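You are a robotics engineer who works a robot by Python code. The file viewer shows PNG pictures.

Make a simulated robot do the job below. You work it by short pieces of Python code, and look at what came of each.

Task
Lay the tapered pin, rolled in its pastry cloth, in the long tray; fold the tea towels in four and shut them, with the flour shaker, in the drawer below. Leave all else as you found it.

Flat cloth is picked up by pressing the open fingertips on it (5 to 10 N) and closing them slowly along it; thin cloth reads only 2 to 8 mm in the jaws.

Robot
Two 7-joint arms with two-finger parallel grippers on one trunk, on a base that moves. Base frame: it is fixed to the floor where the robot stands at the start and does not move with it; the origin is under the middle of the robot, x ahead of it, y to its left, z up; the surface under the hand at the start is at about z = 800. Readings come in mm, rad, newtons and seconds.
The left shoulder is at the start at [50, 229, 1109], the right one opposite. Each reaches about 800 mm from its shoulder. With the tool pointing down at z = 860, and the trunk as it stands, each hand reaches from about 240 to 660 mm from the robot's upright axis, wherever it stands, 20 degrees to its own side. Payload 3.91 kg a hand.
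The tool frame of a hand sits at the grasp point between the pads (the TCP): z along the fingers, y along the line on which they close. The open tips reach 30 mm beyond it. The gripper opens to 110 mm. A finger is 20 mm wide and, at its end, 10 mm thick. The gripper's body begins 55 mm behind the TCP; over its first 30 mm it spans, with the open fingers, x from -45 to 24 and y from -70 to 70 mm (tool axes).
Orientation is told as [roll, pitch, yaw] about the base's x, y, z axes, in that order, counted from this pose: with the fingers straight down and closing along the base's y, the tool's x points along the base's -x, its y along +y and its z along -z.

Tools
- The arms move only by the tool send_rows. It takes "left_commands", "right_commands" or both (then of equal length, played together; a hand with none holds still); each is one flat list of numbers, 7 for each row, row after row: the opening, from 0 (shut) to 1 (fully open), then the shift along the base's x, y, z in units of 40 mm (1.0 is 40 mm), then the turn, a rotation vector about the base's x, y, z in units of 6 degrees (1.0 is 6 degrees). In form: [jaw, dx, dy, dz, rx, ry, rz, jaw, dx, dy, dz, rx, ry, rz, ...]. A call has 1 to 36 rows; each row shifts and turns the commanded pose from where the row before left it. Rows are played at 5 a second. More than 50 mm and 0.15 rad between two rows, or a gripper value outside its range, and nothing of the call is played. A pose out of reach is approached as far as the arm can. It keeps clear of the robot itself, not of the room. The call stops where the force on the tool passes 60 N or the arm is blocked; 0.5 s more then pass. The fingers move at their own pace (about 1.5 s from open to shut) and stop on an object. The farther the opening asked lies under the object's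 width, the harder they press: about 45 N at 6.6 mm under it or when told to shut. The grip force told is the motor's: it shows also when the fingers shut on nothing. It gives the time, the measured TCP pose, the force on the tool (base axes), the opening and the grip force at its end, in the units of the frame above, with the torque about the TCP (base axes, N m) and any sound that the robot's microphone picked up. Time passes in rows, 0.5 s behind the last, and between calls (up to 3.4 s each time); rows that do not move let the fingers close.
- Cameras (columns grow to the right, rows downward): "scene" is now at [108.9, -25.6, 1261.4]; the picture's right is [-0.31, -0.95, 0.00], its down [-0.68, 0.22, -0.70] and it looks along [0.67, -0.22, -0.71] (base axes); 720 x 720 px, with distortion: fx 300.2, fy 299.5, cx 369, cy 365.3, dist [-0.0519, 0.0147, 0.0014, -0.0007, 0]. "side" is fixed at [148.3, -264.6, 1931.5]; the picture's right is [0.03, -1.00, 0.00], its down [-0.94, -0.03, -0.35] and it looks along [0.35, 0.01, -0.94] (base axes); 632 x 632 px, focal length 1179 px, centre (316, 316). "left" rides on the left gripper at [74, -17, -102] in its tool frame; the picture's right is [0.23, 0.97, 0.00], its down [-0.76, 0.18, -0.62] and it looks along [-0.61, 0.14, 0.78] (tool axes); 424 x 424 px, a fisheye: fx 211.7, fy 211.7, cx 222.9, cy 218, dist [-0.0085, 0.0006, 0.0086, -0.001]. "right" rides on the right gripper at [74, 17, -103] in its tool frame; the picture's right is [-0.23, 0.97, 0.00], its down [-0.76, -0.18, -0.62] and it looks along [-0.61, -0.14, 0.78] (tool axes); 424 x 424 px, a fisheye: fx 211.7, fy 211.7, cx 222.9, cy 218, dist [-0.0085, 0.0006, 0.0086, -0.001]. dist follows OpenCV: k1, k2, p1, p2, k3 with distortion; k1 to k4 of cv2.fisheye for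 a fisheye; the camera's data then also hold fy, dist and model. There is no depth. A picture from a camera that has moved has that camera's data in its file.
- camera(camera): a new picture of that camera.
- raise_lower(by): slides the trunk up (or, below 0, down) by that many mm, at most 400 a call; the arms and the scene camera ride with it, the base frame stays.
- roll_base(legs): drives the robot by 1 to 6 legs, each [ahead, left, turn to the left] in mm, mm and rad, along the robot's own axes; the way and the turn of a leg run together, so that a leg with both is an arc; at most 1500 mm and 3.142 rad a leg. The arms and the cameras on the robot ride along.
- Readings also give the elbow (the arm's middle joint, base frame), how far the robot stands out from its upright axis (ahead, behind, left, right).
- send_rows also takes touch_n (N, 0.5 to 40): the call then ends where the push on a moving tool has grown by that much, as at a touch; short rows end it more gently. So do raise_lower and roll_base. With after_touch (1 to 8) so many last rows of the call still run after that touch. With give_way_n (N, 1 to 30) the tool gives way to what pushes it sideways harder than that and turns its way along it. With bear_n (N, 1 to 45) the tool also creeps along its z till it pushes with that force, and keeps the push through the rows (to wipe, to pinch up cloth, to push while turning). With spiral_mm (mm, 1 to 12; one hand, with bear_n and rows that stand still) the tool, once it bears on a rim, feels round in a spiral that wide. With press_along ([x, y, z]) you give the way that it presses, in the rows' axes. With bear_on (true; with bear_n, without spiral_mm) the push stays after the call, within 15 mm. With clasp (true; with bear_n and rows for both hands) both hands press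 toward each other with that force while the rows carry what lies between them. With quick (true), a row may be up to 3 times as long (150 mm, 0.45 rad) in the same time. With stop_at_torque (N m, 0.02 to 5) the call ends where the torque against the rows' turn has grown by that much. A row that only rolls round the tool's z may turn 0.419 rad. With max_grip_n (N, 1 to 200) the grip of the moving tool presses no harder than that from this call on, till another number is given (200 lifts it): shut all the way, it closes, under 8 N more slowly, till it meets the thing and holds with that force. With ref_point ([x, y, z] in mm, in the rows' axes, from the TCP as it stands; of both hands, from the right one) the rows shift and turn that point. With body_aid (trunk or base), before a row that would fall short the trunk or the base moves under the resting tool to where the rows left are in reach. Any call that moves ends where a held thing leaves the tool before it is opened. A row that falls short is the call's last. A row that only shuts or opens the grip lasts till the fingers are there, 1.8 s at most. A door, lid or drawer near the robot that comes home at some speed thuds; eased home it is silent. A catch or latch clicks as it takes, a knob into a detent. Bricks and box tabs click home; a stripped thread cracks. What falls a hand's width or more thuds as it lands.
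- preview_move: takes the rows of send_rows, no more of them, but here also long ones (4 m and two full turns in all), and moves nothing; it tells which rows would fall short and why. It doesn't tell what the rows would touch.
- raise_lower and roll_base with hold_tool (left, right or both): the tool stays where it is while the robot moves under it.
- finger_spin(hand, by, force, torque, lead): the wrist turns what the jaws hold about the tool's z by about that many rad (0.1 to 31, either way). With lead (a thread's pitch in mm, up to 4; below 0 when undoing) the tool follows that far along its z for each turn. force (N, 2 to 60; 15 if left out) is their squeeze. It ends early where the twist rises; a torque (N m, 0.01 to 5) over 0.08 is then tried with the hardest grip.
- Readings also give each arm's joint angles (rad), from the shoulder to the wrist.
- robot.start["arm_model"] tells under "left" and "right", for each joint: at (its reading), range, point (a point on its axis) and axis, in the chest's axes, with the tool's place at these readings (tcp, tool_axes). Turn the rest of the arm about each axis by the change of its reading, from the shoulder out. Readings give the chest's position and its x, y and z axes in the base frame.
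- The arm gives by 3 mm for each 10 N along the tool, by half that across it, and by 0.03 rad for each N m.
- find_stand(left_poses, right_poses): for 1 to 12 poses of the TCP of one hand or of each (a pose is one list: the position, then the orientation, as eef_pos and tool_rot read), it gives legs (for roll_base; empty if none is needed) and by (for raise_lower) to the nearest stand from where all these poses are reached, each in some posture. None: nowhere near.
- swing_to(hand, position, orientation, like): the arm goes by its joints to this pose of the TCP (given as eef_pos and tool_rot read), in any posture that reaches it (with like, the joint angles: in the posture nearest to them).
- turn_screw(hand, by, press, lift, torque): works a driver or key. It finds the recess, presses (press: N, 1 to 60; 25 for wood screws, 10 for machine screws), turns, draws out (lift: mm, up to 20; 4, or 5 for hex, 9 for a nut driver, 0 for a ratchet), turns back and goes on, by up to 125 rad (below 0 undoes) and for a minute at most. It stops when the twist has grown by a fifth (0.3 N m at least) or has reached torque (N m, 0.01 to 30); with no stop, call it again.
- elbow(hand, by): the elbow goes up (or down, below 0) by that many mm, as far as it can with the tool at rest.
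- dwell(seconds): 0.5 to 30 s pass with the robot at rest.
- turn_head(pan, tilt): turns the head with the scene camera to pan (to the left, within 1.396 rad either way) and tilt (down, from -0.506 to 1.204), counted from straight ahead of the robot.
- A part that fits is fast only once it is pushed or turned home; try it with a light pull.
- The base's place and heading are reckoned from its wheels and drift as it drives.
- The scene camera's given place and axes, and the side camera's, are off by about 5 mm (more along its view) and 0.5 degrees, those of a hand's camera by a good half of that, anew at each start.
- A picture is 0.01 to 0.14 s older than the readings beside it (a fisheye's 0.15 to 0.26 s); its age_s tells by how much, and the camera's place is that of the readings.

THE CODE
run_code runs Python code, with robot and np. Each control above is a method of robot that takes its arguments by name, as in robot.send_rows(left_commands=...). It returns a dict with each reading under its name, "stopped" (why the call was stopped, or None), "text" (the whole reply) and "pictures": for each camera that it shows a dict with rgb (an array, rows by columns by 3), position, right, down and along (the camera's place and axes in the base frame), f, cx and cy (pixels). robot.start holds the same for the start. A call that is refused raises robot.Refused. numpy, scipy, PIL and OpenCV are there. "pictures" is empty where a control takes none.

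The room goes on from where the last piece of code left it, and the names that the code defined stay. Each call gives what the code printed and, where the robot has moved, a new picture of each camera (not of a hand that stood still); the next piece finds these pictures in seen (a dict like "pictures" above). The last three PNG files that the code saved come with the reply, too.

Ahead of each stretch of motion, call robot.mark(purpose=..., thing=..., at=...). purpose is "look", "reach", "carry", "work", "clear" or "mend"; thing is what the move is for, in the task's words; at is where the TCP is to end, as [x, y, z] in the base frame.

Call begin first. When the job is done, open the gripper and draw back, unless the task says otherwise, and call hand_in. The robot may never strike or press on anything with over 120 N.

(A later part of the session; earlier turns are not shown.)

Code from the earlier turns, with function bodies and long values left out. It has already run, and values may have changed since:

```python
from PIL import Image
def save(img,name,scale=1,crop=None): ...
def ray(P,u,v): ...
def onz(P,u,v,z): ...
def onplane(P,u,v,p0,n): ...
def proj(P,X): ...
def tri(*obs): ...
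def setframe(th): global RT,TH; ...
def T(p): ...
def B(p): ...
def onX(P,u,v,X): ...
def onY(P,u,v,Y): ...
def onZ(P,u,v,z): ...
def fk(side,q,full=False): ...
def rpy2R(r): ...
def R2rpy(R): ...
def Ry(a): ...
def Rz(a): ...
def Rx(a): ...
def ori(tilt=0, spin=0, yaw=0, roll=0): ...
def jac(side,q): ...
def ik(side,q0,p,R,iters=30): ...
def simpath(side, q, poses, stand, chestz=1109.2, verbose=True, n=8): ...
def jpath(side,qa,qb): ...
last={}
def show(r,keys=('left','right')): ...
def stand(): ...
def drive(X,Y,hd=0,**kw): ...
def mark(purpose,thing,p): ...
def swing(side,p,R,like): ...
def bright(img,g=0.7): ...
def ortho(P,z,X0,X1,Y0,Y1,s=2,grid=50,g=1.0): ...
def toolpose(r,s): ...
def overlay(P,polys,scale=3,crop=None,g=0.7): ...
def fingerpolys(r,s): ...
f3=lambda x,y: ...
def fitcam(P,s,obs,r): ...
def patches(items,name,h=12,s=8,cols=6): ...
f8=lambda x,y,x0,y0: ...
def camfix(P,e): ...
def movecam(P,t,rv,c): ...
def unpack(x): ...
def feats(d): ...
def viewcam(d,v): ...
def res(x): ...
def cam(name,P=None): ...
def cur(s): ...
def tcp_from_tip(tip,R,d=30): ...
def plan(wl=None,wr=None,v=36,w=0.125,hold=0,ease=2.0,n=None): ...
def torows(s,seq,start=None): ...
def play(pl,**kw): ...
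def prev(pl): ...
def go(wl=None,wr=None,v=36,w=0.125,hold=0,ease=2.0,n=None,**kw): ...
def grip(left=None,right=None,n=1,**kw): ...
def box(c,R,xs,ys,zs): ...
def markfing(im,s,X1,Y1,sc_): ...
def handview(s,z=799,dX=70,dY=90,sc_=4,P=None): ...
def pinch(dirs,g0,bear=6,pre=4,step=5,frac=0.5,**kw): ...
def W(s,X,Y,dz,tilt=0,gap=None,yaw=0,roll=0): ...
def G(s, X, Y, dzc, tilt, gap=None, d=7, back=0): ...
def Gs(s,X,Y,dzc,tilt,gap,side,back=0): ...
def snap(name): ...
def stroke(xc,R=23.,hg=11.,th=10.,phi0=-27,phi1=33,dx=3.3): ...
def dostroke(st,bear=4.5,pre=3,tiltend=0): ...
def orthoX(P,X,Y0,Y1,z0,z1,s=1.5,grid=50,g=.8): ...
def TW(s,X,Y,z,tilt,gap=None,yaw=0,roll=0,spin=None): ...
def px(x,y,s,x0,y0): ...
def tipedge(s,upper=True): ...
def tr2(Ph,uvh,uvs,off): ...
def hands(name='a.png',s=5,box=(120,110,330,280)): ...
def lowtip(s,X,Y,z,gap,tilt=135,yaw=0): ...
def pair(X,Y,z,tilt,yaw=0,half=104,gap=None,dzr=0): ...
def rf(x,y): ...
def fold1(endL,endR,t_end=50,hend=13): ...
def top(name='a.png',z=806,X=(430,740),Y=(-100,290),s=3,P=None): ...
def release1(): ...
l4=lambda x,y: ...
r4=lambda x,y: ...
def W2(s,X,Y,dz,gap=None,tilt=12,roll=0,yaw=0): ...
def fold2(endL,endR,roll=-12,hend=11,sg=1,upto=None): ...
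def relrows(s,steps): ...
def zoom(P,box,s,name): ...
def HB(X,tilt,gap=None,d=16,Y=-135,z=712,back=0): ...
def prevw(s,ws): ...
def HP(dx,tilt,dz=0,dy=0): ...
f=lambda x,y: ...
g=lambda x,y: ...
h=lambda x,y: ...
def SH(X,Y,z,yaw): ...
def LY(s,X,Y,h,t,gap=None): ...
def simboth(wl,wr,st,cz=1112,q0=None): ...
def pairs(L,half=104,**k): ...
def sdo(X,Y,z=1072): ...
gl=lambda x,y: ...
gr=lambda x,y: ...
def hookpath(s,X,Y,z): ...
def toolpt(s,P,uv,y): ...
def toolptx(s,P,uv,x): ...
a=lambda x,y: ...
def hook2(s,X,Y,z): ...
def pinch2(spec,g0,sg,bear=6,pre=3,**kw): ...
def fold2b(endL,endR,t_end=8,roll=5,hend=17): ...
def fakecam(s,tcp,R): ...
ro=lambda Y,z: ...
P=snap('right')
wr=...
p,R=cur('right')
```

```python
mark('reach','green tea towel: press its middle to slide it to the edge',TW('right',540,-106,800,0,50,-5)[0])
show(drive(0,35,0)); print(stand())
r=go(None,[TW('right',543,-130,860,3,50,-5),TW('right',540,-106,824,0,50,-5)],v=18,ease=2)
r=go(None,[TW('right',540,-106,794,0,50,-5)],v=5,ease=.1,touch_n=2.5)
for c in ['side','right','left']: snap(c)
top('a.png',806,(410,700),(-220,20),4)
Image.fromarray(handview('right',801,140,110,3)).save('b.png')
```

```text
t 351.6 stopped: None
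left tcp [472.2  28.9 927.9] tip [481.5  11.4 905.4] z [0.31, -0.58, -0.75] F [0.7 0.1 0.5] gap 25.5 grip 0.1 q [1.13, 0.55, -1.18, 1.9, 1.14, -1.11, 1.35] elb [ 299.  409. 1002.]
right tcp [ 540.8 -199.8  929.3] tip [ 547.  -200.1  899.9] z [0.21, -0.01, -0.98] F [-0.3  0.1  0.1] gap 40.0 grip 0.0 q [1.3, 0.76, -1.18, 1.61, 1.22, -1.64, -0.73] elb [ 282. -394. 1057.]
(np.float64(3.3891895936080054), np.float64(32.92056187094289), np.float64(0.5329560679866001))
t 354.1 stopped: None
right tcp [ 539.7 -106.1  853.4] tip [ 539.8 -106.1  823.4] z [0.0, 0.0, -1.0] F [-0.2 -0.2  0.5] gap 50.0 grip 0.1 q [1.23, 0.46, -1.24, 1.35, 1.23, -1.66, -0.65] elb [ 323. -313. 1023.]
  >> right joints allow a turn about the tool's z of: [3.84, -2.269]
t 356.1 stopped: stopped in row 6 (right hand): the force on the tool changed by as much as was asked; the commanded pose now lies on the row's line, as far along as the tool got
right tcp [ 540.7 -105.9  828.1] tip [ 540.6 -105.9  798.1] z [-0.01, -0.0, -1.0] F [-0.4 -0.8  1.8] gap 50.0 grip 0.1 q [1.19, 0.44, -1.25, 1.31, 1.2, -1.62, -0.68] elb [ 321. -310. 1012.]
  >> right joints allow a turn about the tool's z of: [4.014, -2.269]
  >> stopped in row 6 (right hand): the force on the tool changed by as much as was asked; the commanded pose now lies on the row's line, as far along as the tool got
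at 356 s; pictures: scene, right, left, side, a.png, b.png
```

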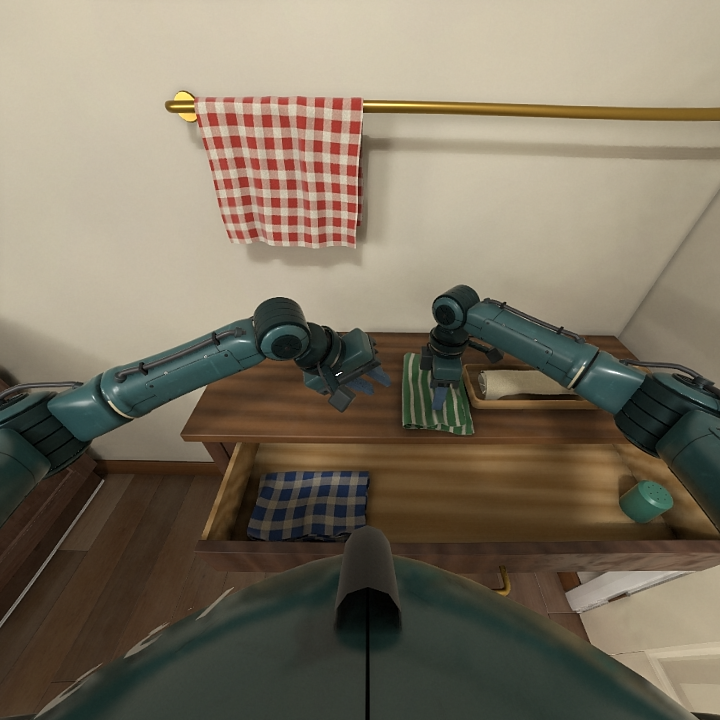

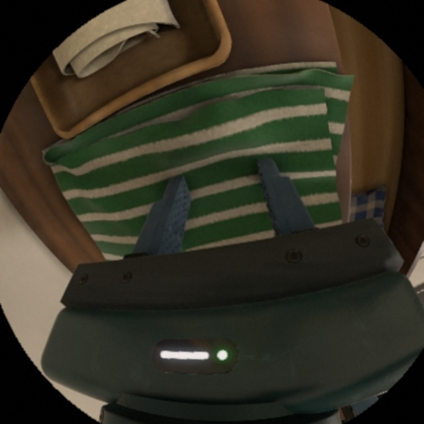

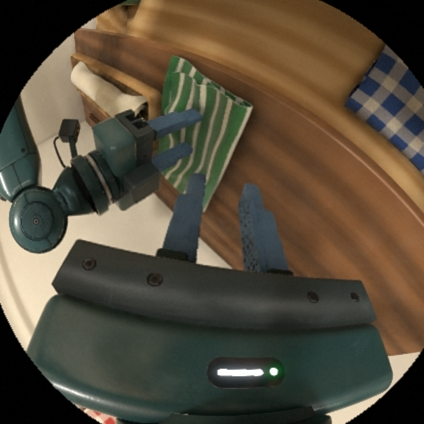

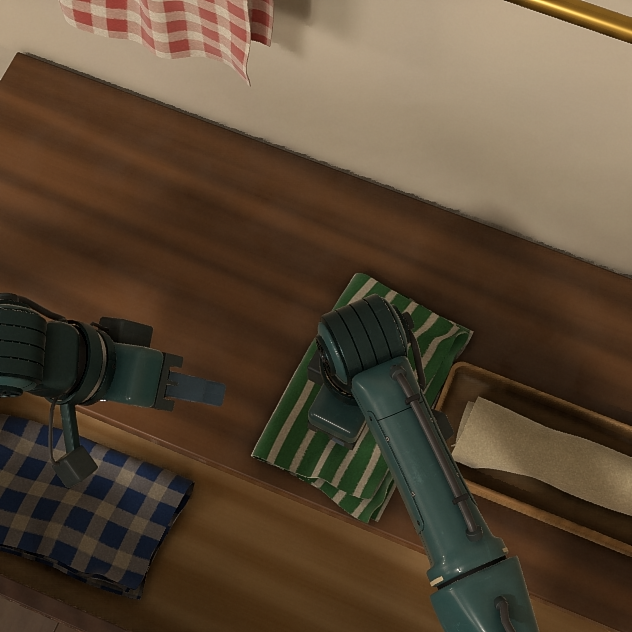

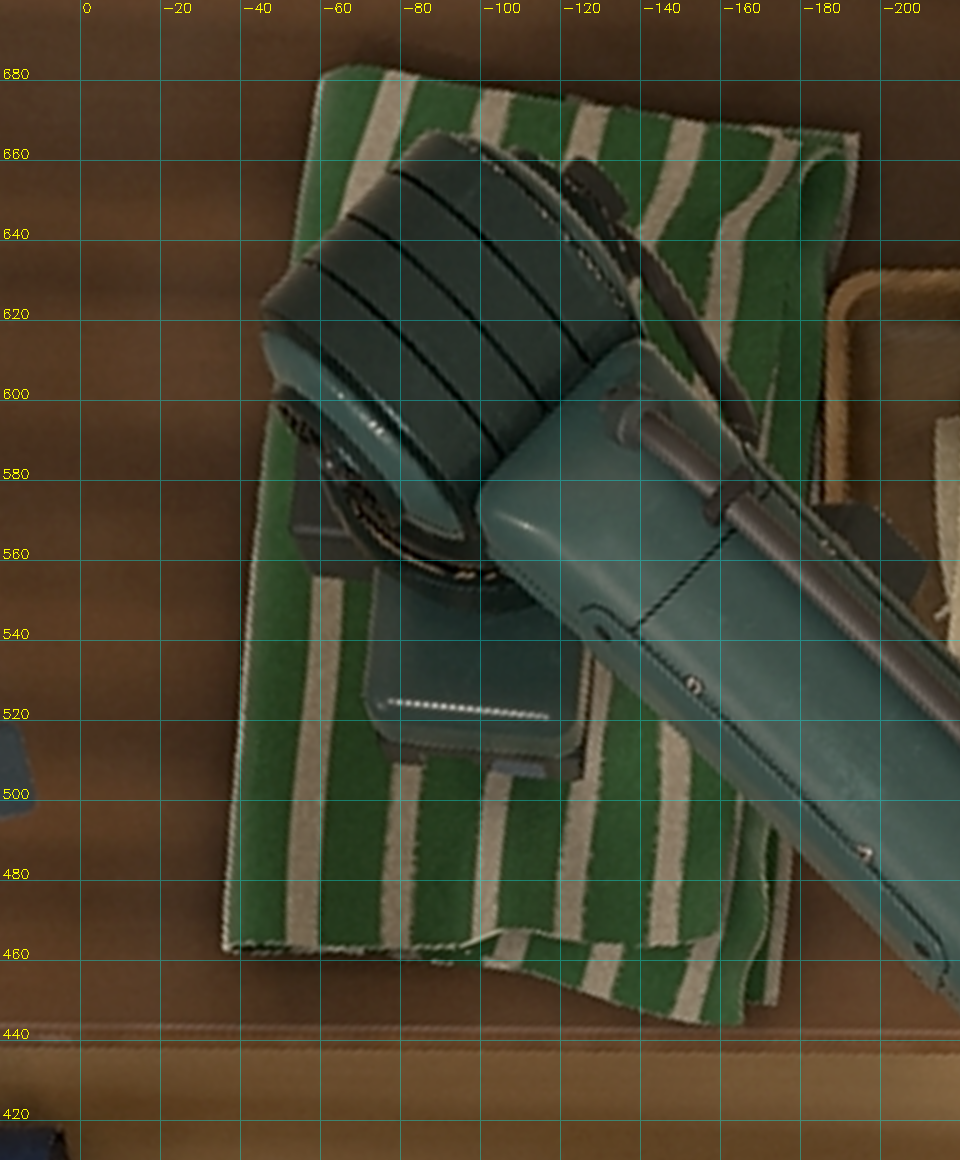

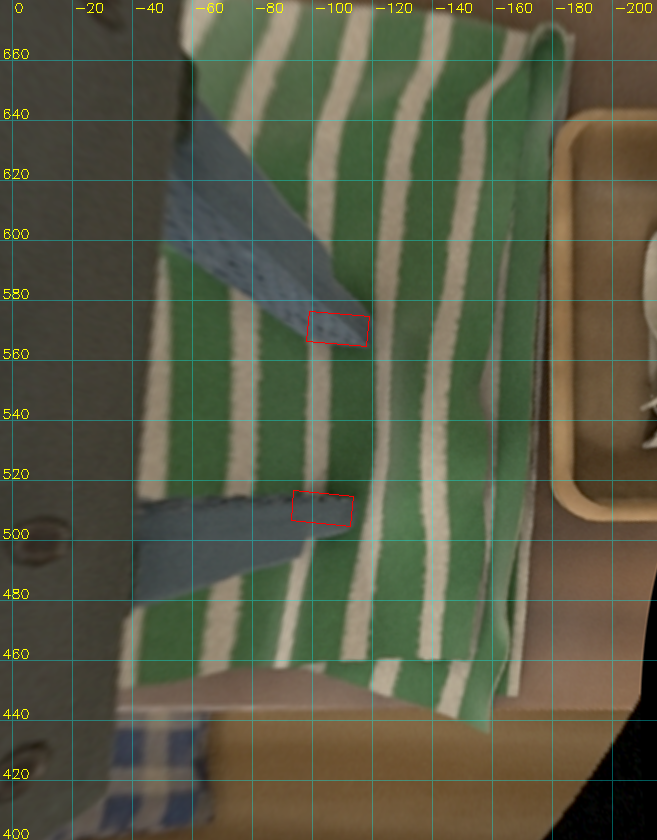

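```python
p,R=cur('right'); z=(p+30*R[:,2])[2]
wr=[TW('right',532,-98,z,0,50,-3.5),TW('right',494,-92,z,0,50,0.5)]
mark('work','green tea towel: slide its hems over the table edge',wr[-1][0])
r=go(None,wr,v=8,ease=1.5,bear_n=3)
for c in ['side','right','left']: snap(c)
top('a.png',806,(380,670),(-220,20),4)
Image.fromarray(handview('right',801,140,110,3)).save('b.png')
zoom(cam('left'),(100,0,330,230),4,'c.png')
```

```text
t 358.0 stopped: None
right tcp [494.  -92.  829.3] tip [494.2 -92.  799.3] z [0.0, 0.0, -1.0] F [1.2 0.1 2.9] gap 49.6 grip 0.0 q [1.14, 0.51, -1.26, 1.55, 1.2, -1.64, -0.61] elb [ 308. -329. 1003.]
  >> right joints allow a turn about the tool's z of: [3.84, -2.443]
at 358 s; pictures: scene, right, side, a.png, b.png, c.png
```

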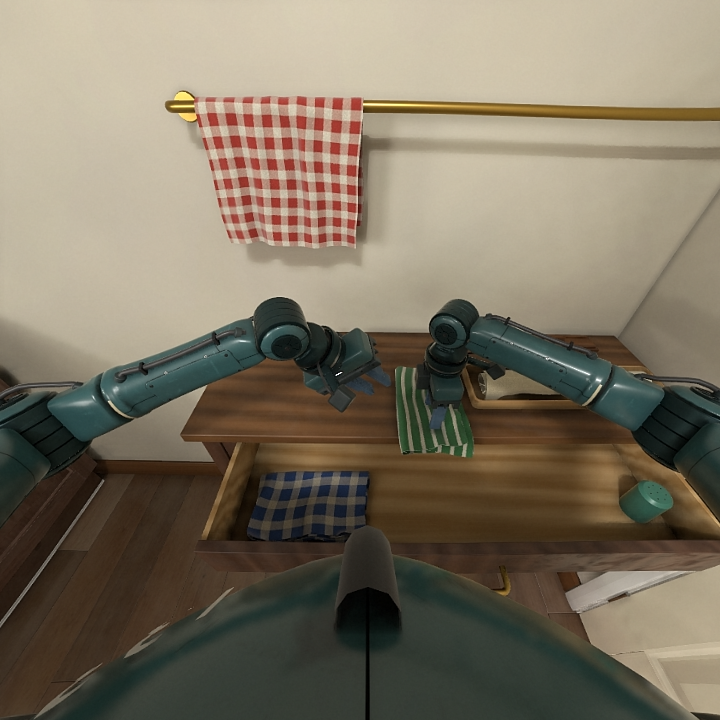

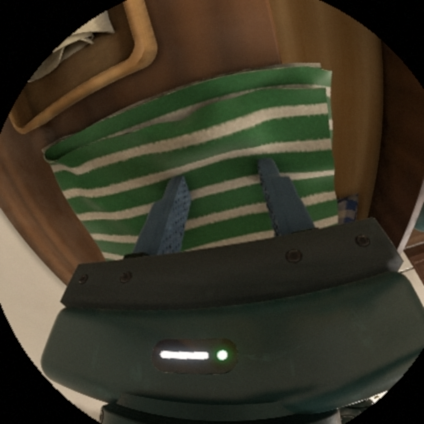

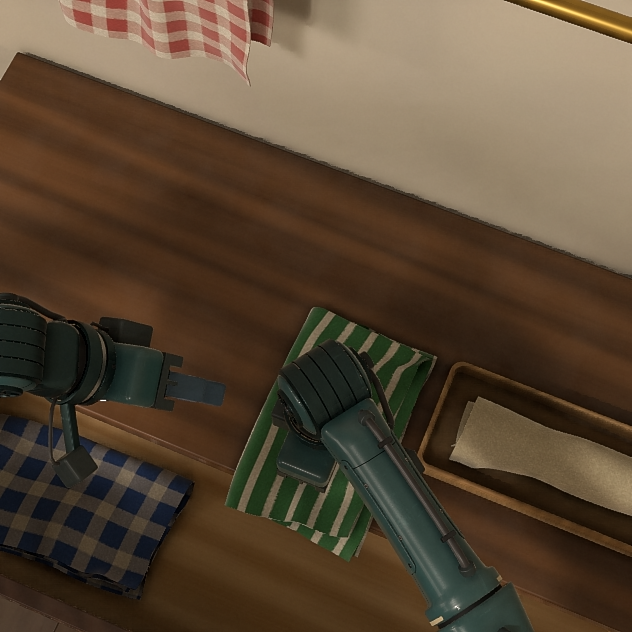

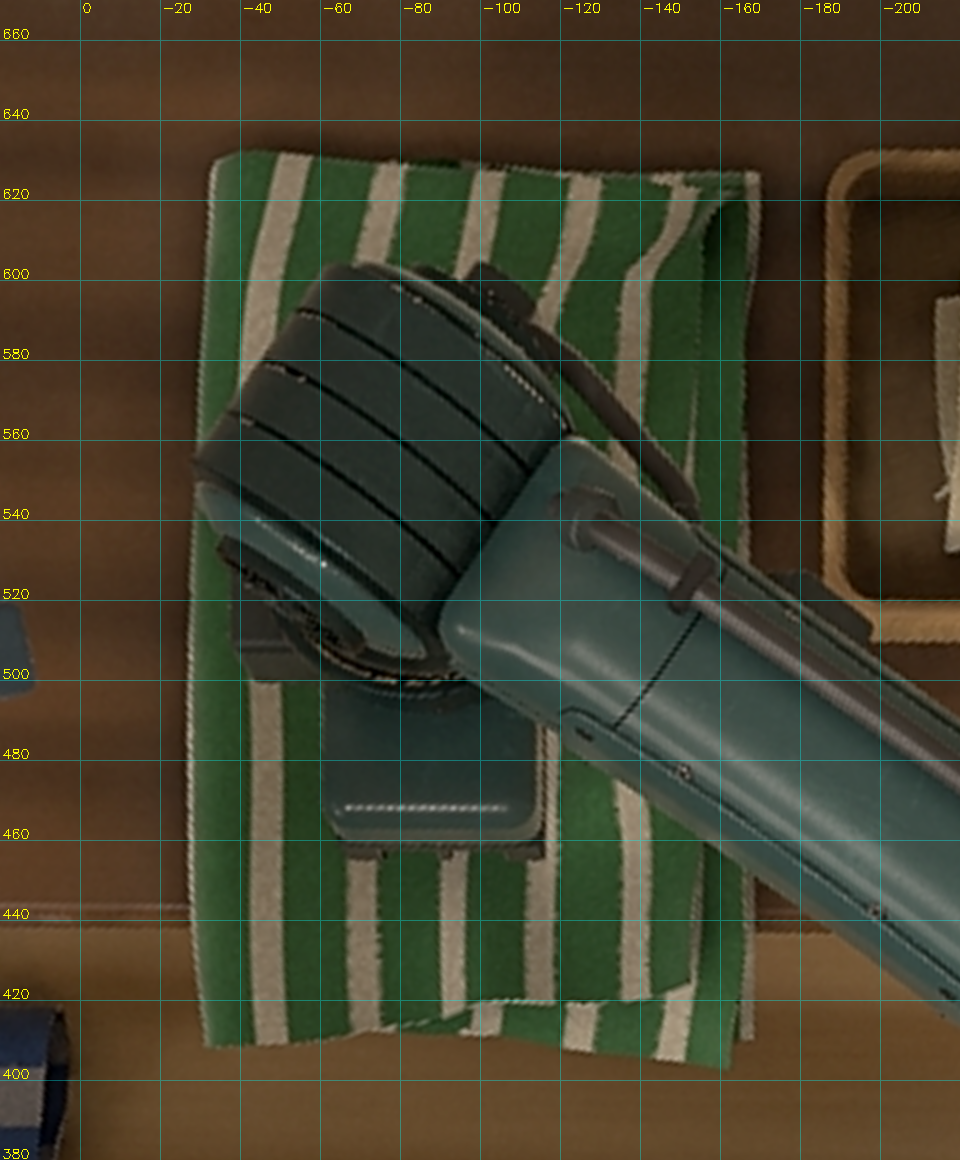

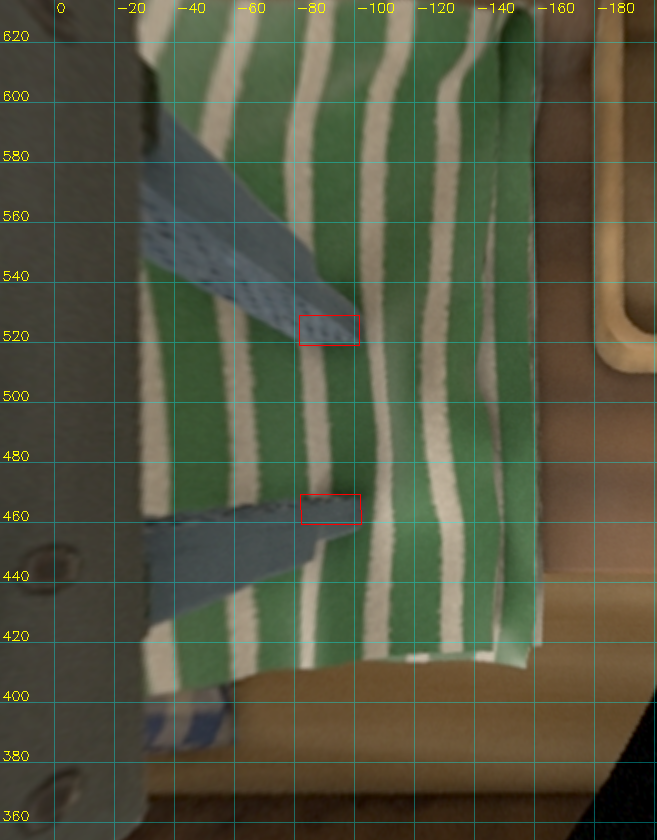

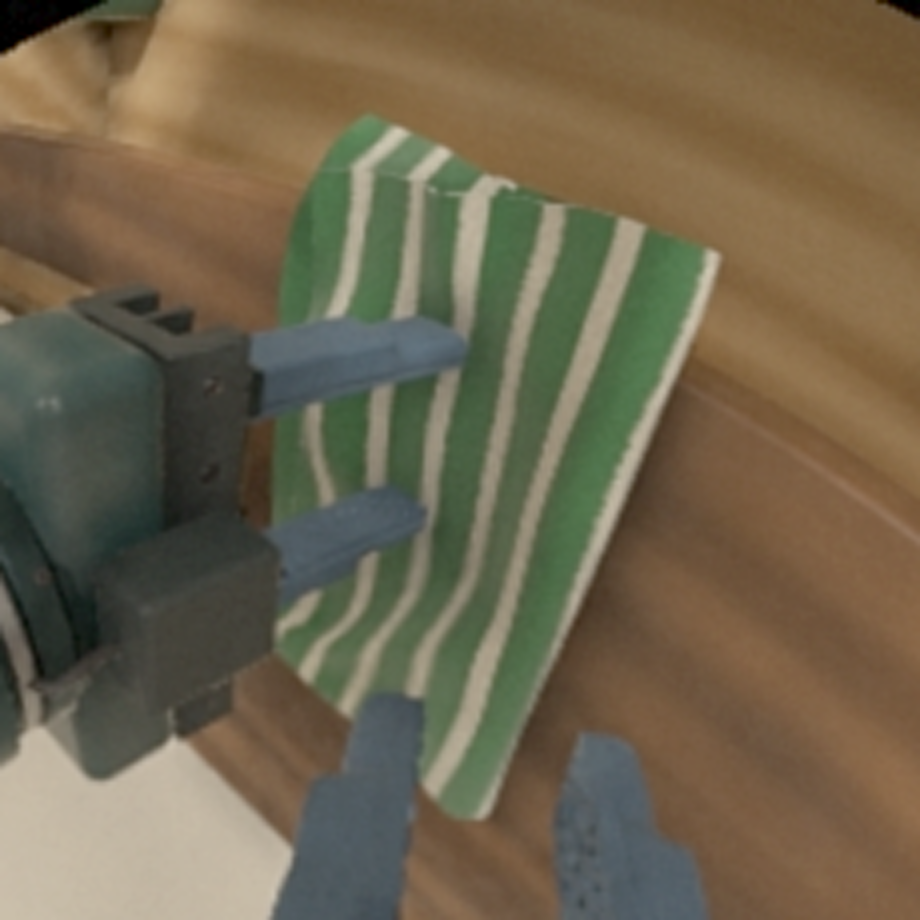

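```python
wr=[TW('right',492,-92,826,3,50,0),TW('right',445,-91,848,26,50,0),TW('right',396,-90,826,54,50,0),TW('right',403,-90,792,66,50,0)]
prevw('right',wr+[TW('right',437,-90,792,66,50,0)])
o=simpath('right',np.array(last['right_joint angles']),[(p,R) for p,R,g in wr+[TW('right',437,-90,792,66,50,0)]],stand(),1112)
mark('reach','green tea towel: its overhanging hems',TW('right',437,-90,792,66,50,0)[0])
r=go(None,wr,v=20,w=0.1,ease=2.5)
for c in ['side','right','left']: snap(c)
zoom(cam('right'),(100,40,400,280),4,'a.png')
zoom(cam('left'),(100,0,330,230),4,'b.png')
```

```text
every row is in reach
[490. -92. 856.] q [1.22, 0.56, -1.3, 1.65, 1.23, -1.64, -0.53] err 0.0 jump 0.01 elbow [ 314. -342. 1022.] wrist [ 480.  -92. 1046.]
[432. -91. 875.] q [1.2, 0.73, -1.41, 2.18, 0.84, -1.58, -0.17] err 0.0 jump 0.08 elbow [ 286. -384. 1026.] wrist [ 349.  -91. 1046.]
[372. -90. 844.] q [0.99, 0.74, -1.75, 2.43, -0.07, -1.71, 0.13] err 0.0 jump 0.13 elbow [ 258. -387.  976.] wrist [218. -90. 955.]
[376. -90. 804.] q [0.85, 0.71, -1.86, 2.27, -0.49, -1.66, 0.21] err 0.0 jump 0.06 elbow [ 238. -382.  944.] wrist [202. -90. 881.]
[410. -90. 804.] q [0.85, 0.72, -1.76, 2.2, -0.43, -1.55, 0.17] err 0.0 jump 0.01 elbow [ 239. -384.  946.] wrist [236. -90. 881.]
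t 361.5 stopped: None
right tcp [375.5 -89.7 802.7] tip [402.9 -89.8 790.4] z [0.91, -0.0, -0.41] F [-0.5  0.1  0.2] gap 50.0 grip 0.1 q [0.8, 0.72, -1.8, 2.25, -0.49, -1.62, 0.18] elb [ 226. -382.  938.]
  >> right joints allow a turn about the tool's z of: [3.665, -3.84]
at 362 s; pictures: scene, right, side, a.png, b.png
```

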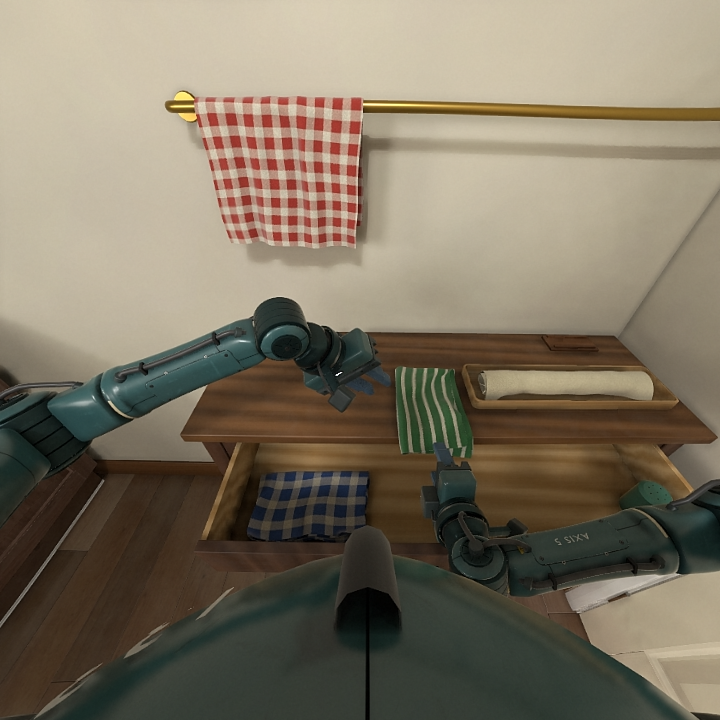

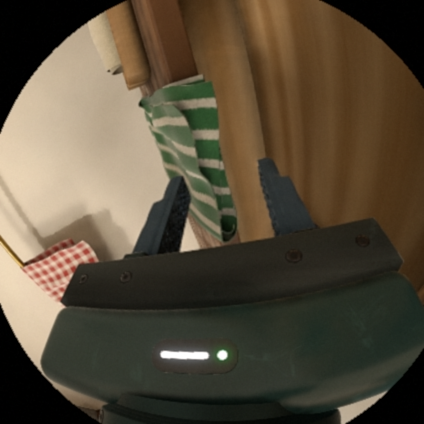

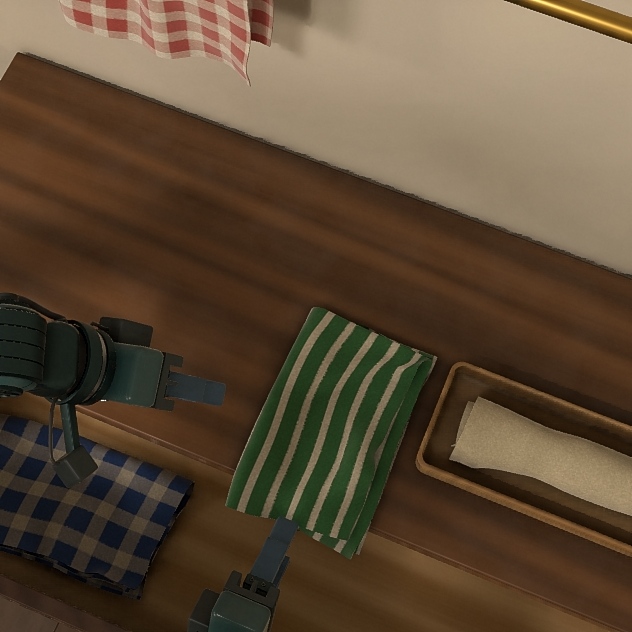

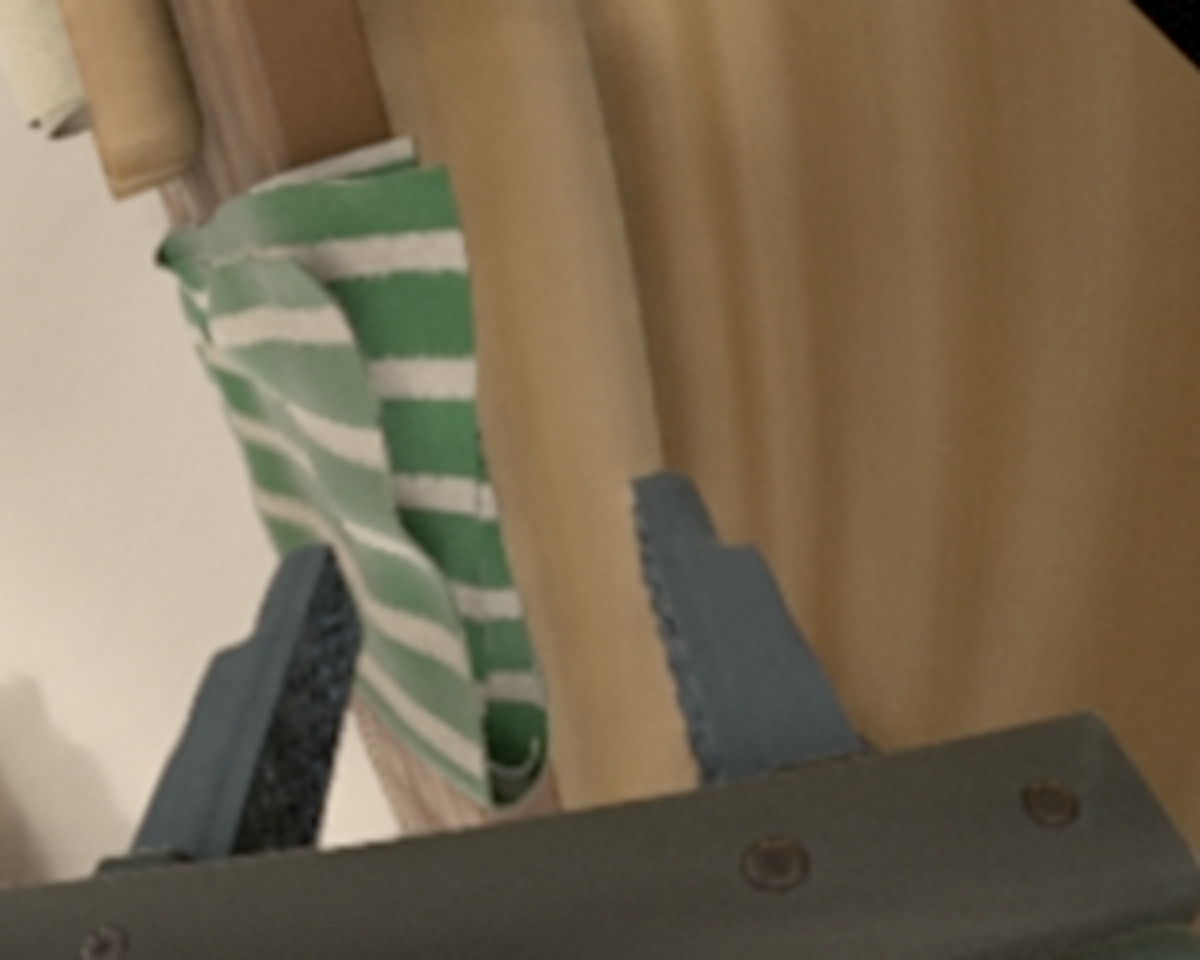

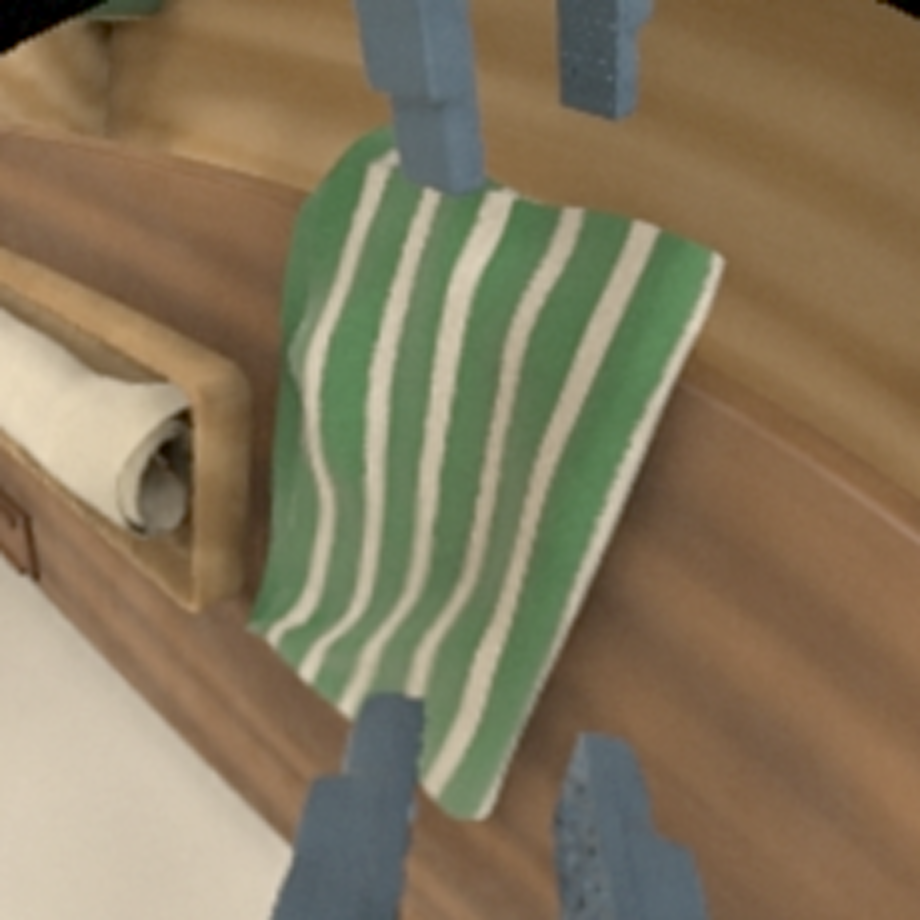

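```python
P=cam('right')
for nm,(u,v) in dict(low3=(520,603),low4=(497,498),top3=(425,560),top2=(467,655),top4=(387,452),edge=(385,130)).items():
    d=ray(P,100+u/4,40+v/4)
    print(nm,[ (Y,onY(P,100+u/4,40+v/4,Y).round(1).tolist()) for Y in(-65,-88,-112)], 'X=413',onX(P,100+u/4,40+v/4,413).round(1))
```

```text
low3 [(-65, [424.6, -65.0, 779.5]), (-88, [387.6, -88.0, 791.9]), (-112, [349.0, -112.0, 804.9])] X=413 [413.  -72.2 783.4]
low4 [(-65, [479.7, -65.0, 760.1]), (-88, [429.0, -88.0, 777.3]), (-112, [376.2, -112.0, 795.3])] X=413 [413.  -95.3 782.8]
top3 [(-65, [461.0, -65.0, 788.6]), (-88, [415.0, -88.0, 798.7]), (-112, [367.0, -112.0, 809.3])] X=413 [413.  -89.  799.2]
top2 [(-65, [414.5, -65.0, 796.4]), (-88, [380.0, -88.0, 804.6]), (-112, [344.1, -112.0, 813.2])] X=413 [413.  -66.  796.7]
top4 [(-65, [550.2, -65.0, 770.5]), (-88, [482.0, -88.0, 785.2]), (-112, [410.9, -112.0, 800.5])] X=413 [ 413.  -111.3  800. ]
edge [(-65, [-1504.7, -65.0, 1403.5]), (-88, [-1062.5, -88.0, 1260.9]), (-112, [-601.1, -112.0, 1112.2])] X=413 [ 413.  -164.7  785.2]
at 362 s; pictures: none, as the robot has not moved
```

```python
r=go(None,[TW('right',436,-90,791,66,52,0)],v=9,ease=1.2)
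r=show(robot.send_rows(right_commands=relrows('right',[(40,(0,0,2)),(30,(0,0,2)),(20,(0,0,2)),(12,(0,0,1)),(0,(0,0,1)),(0,(0,0,0)),(0,(0,0,0)),(0,(0,0,0))]),max_grip_n=30),('right',))
for c in ['side','right','left']: snap(c)
zoom(cam('right'),(100,40,400,280),4,'a.png')
top('b.png',806,(380,670),(-220,20),3)
```

```text
t 363.6 stopped: None
right tcp [408.1 -90.4 803. ] tip [435.5 -90.6 790.7] z [0.91, -0.0, -0.41] F [-0.4 -0.1  0.2] gap 52.9 grip 0.1 q [0.84, 0.72, -1.75, 2.19, -0.42, -1.54, 0.17] elb [ 233. -383.  946.]
  >> right joints allow a turn about the tool's z of: [3.84, -3.84]
t 365.6 stopped: None
right tcp [407.7 -90.5 814.1] tip [435.3 -90.5 802.2] z [0.92, 0.0, -0.4] F [-1.7 -0.9  7.3] gap 4.4 grip 28.9 q [0.87, 0.72, -1.76, 2.22, -0.42, -1.55, 0.17] elb [ 236. -385.  952.]
  >> right joints allow a turn about the tool's z of: [3.84, -3.84]
at 366 s; pictures: scene, right, side, a.png, b.png
```

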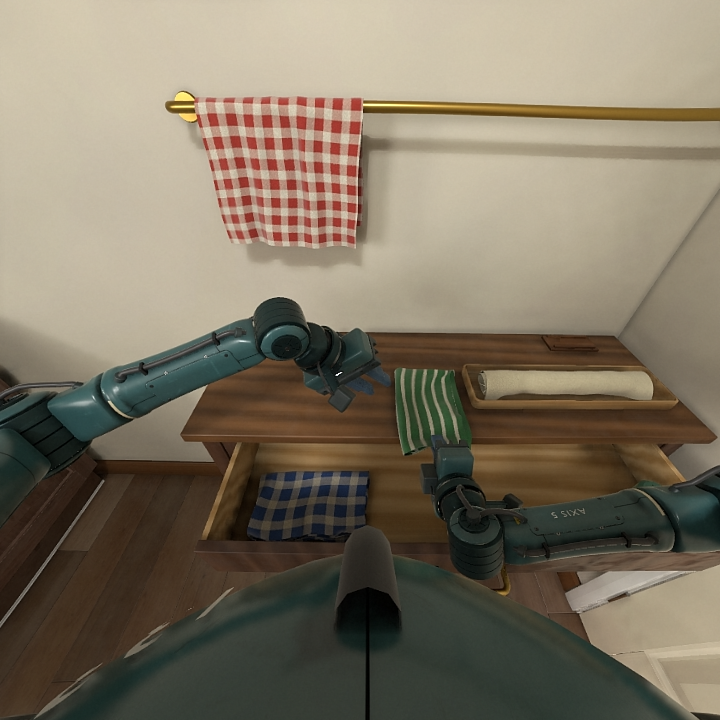

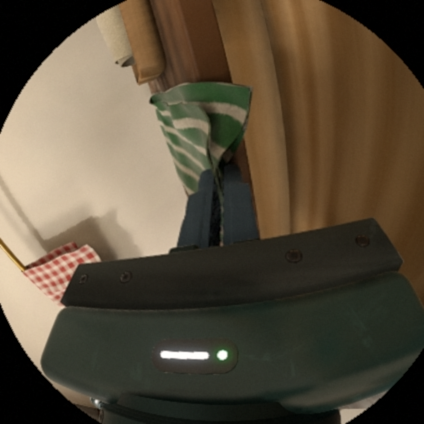

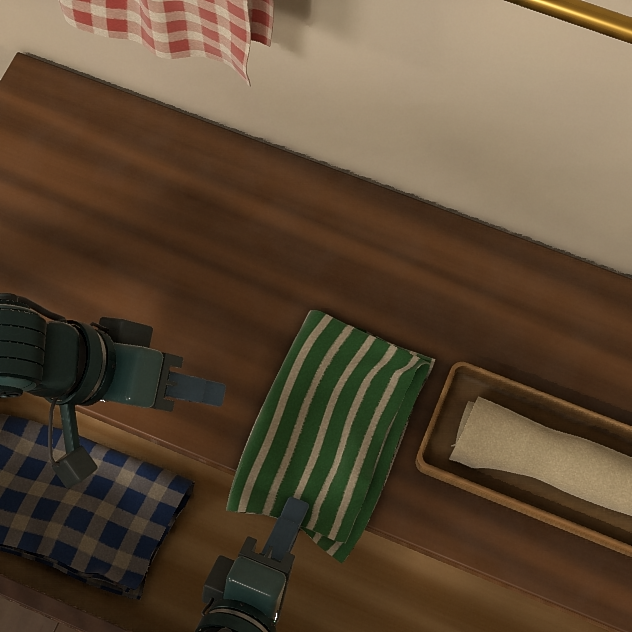

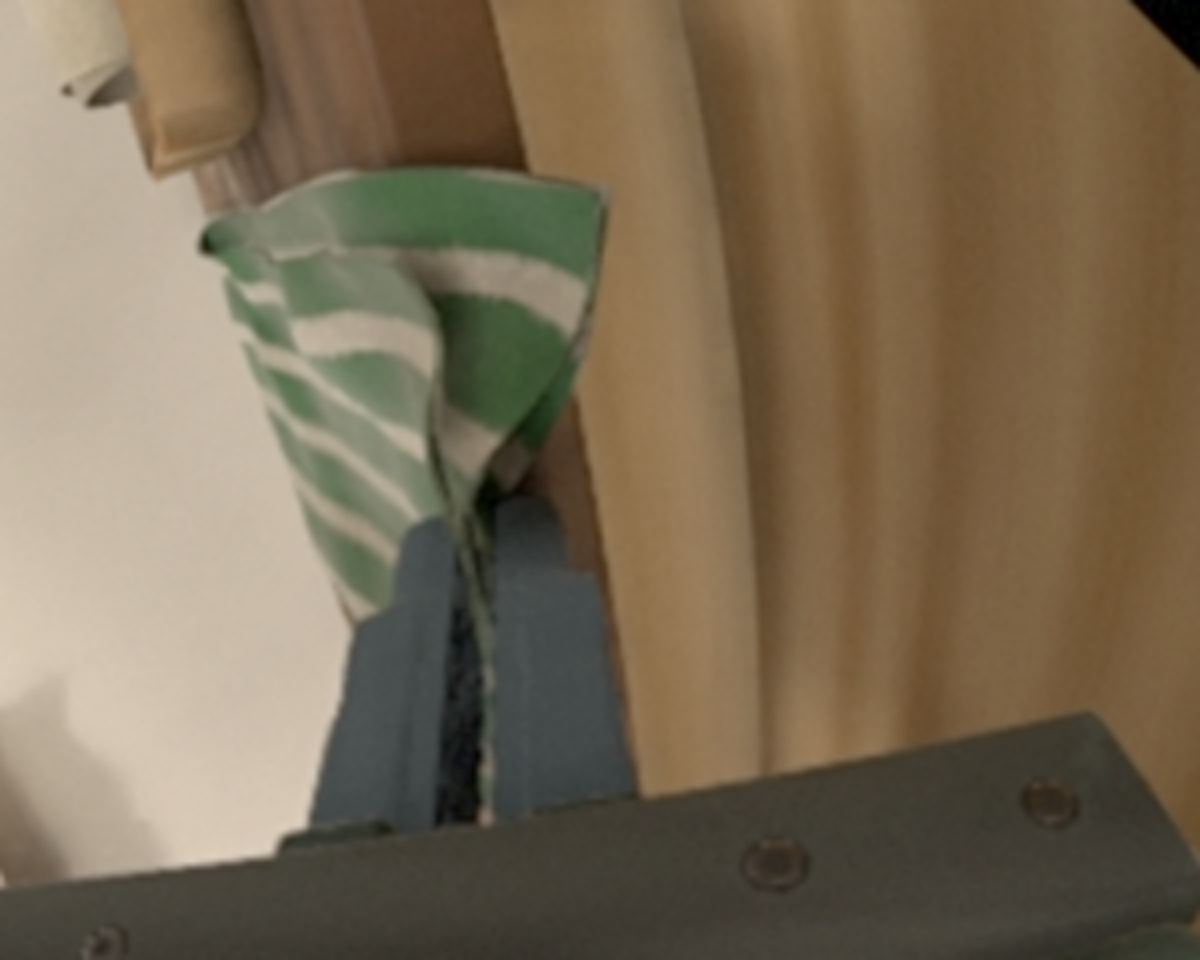

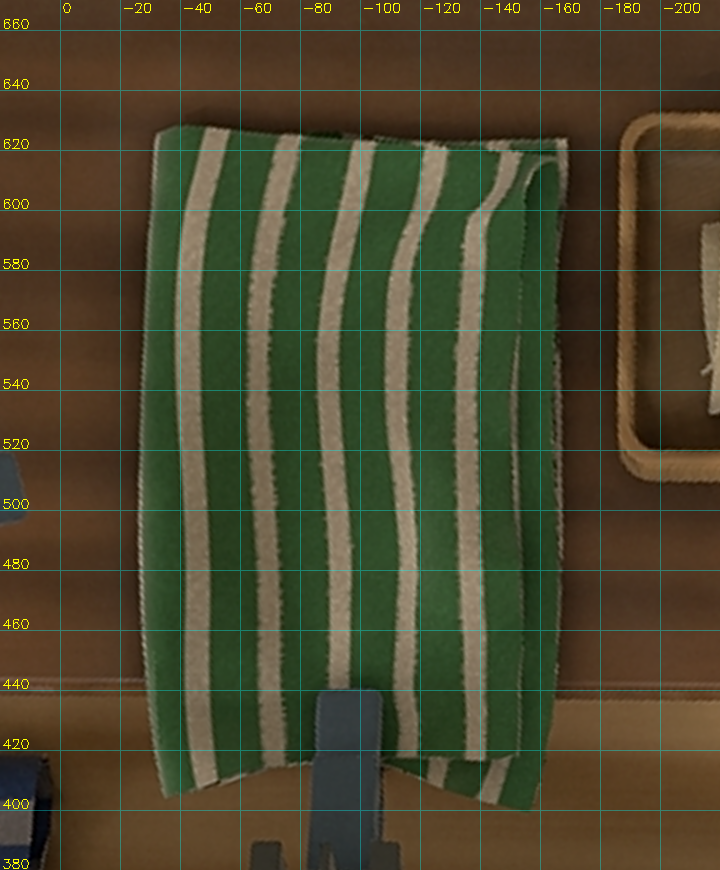

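```python
mark('carry','green tea towel, folded, to the drawer',LY('right',372,-258,15,45)[0])
r=go(None,[TW('right',435,-90,832,58),TW('right',452,-90,880,44)],v=16,w=0.09,ease=2)
for c in ['side','right','left','scene']: snap(c)
zoom(cam('right'),(60,20,400,280),3,'a.png')
zoom(cam('left'),(100,0,330,230),4,'b.png')
zoom(cam('scene'),(360,330,520,470),6,'c.png')
```

```text
t 367.7 stopped: None
right tcp [431.1 -89.6 898.5] tip [451.6 -89.7 876.7] z [0.69, -0.0, -0.73] F [-0.2 -0.2 -0.4] gap 4.1 grip 27.3 q [1.11, 0.73, -1.41, 2.31, 0.47, -1.63, -0.1] elb [ 272. -386. 1009.]
  >> right joints allow a turn about the tool's z of: [4.189, -3.84]
at 368 s; pictures: scene, right, side, a.png, b.png, c.png
```

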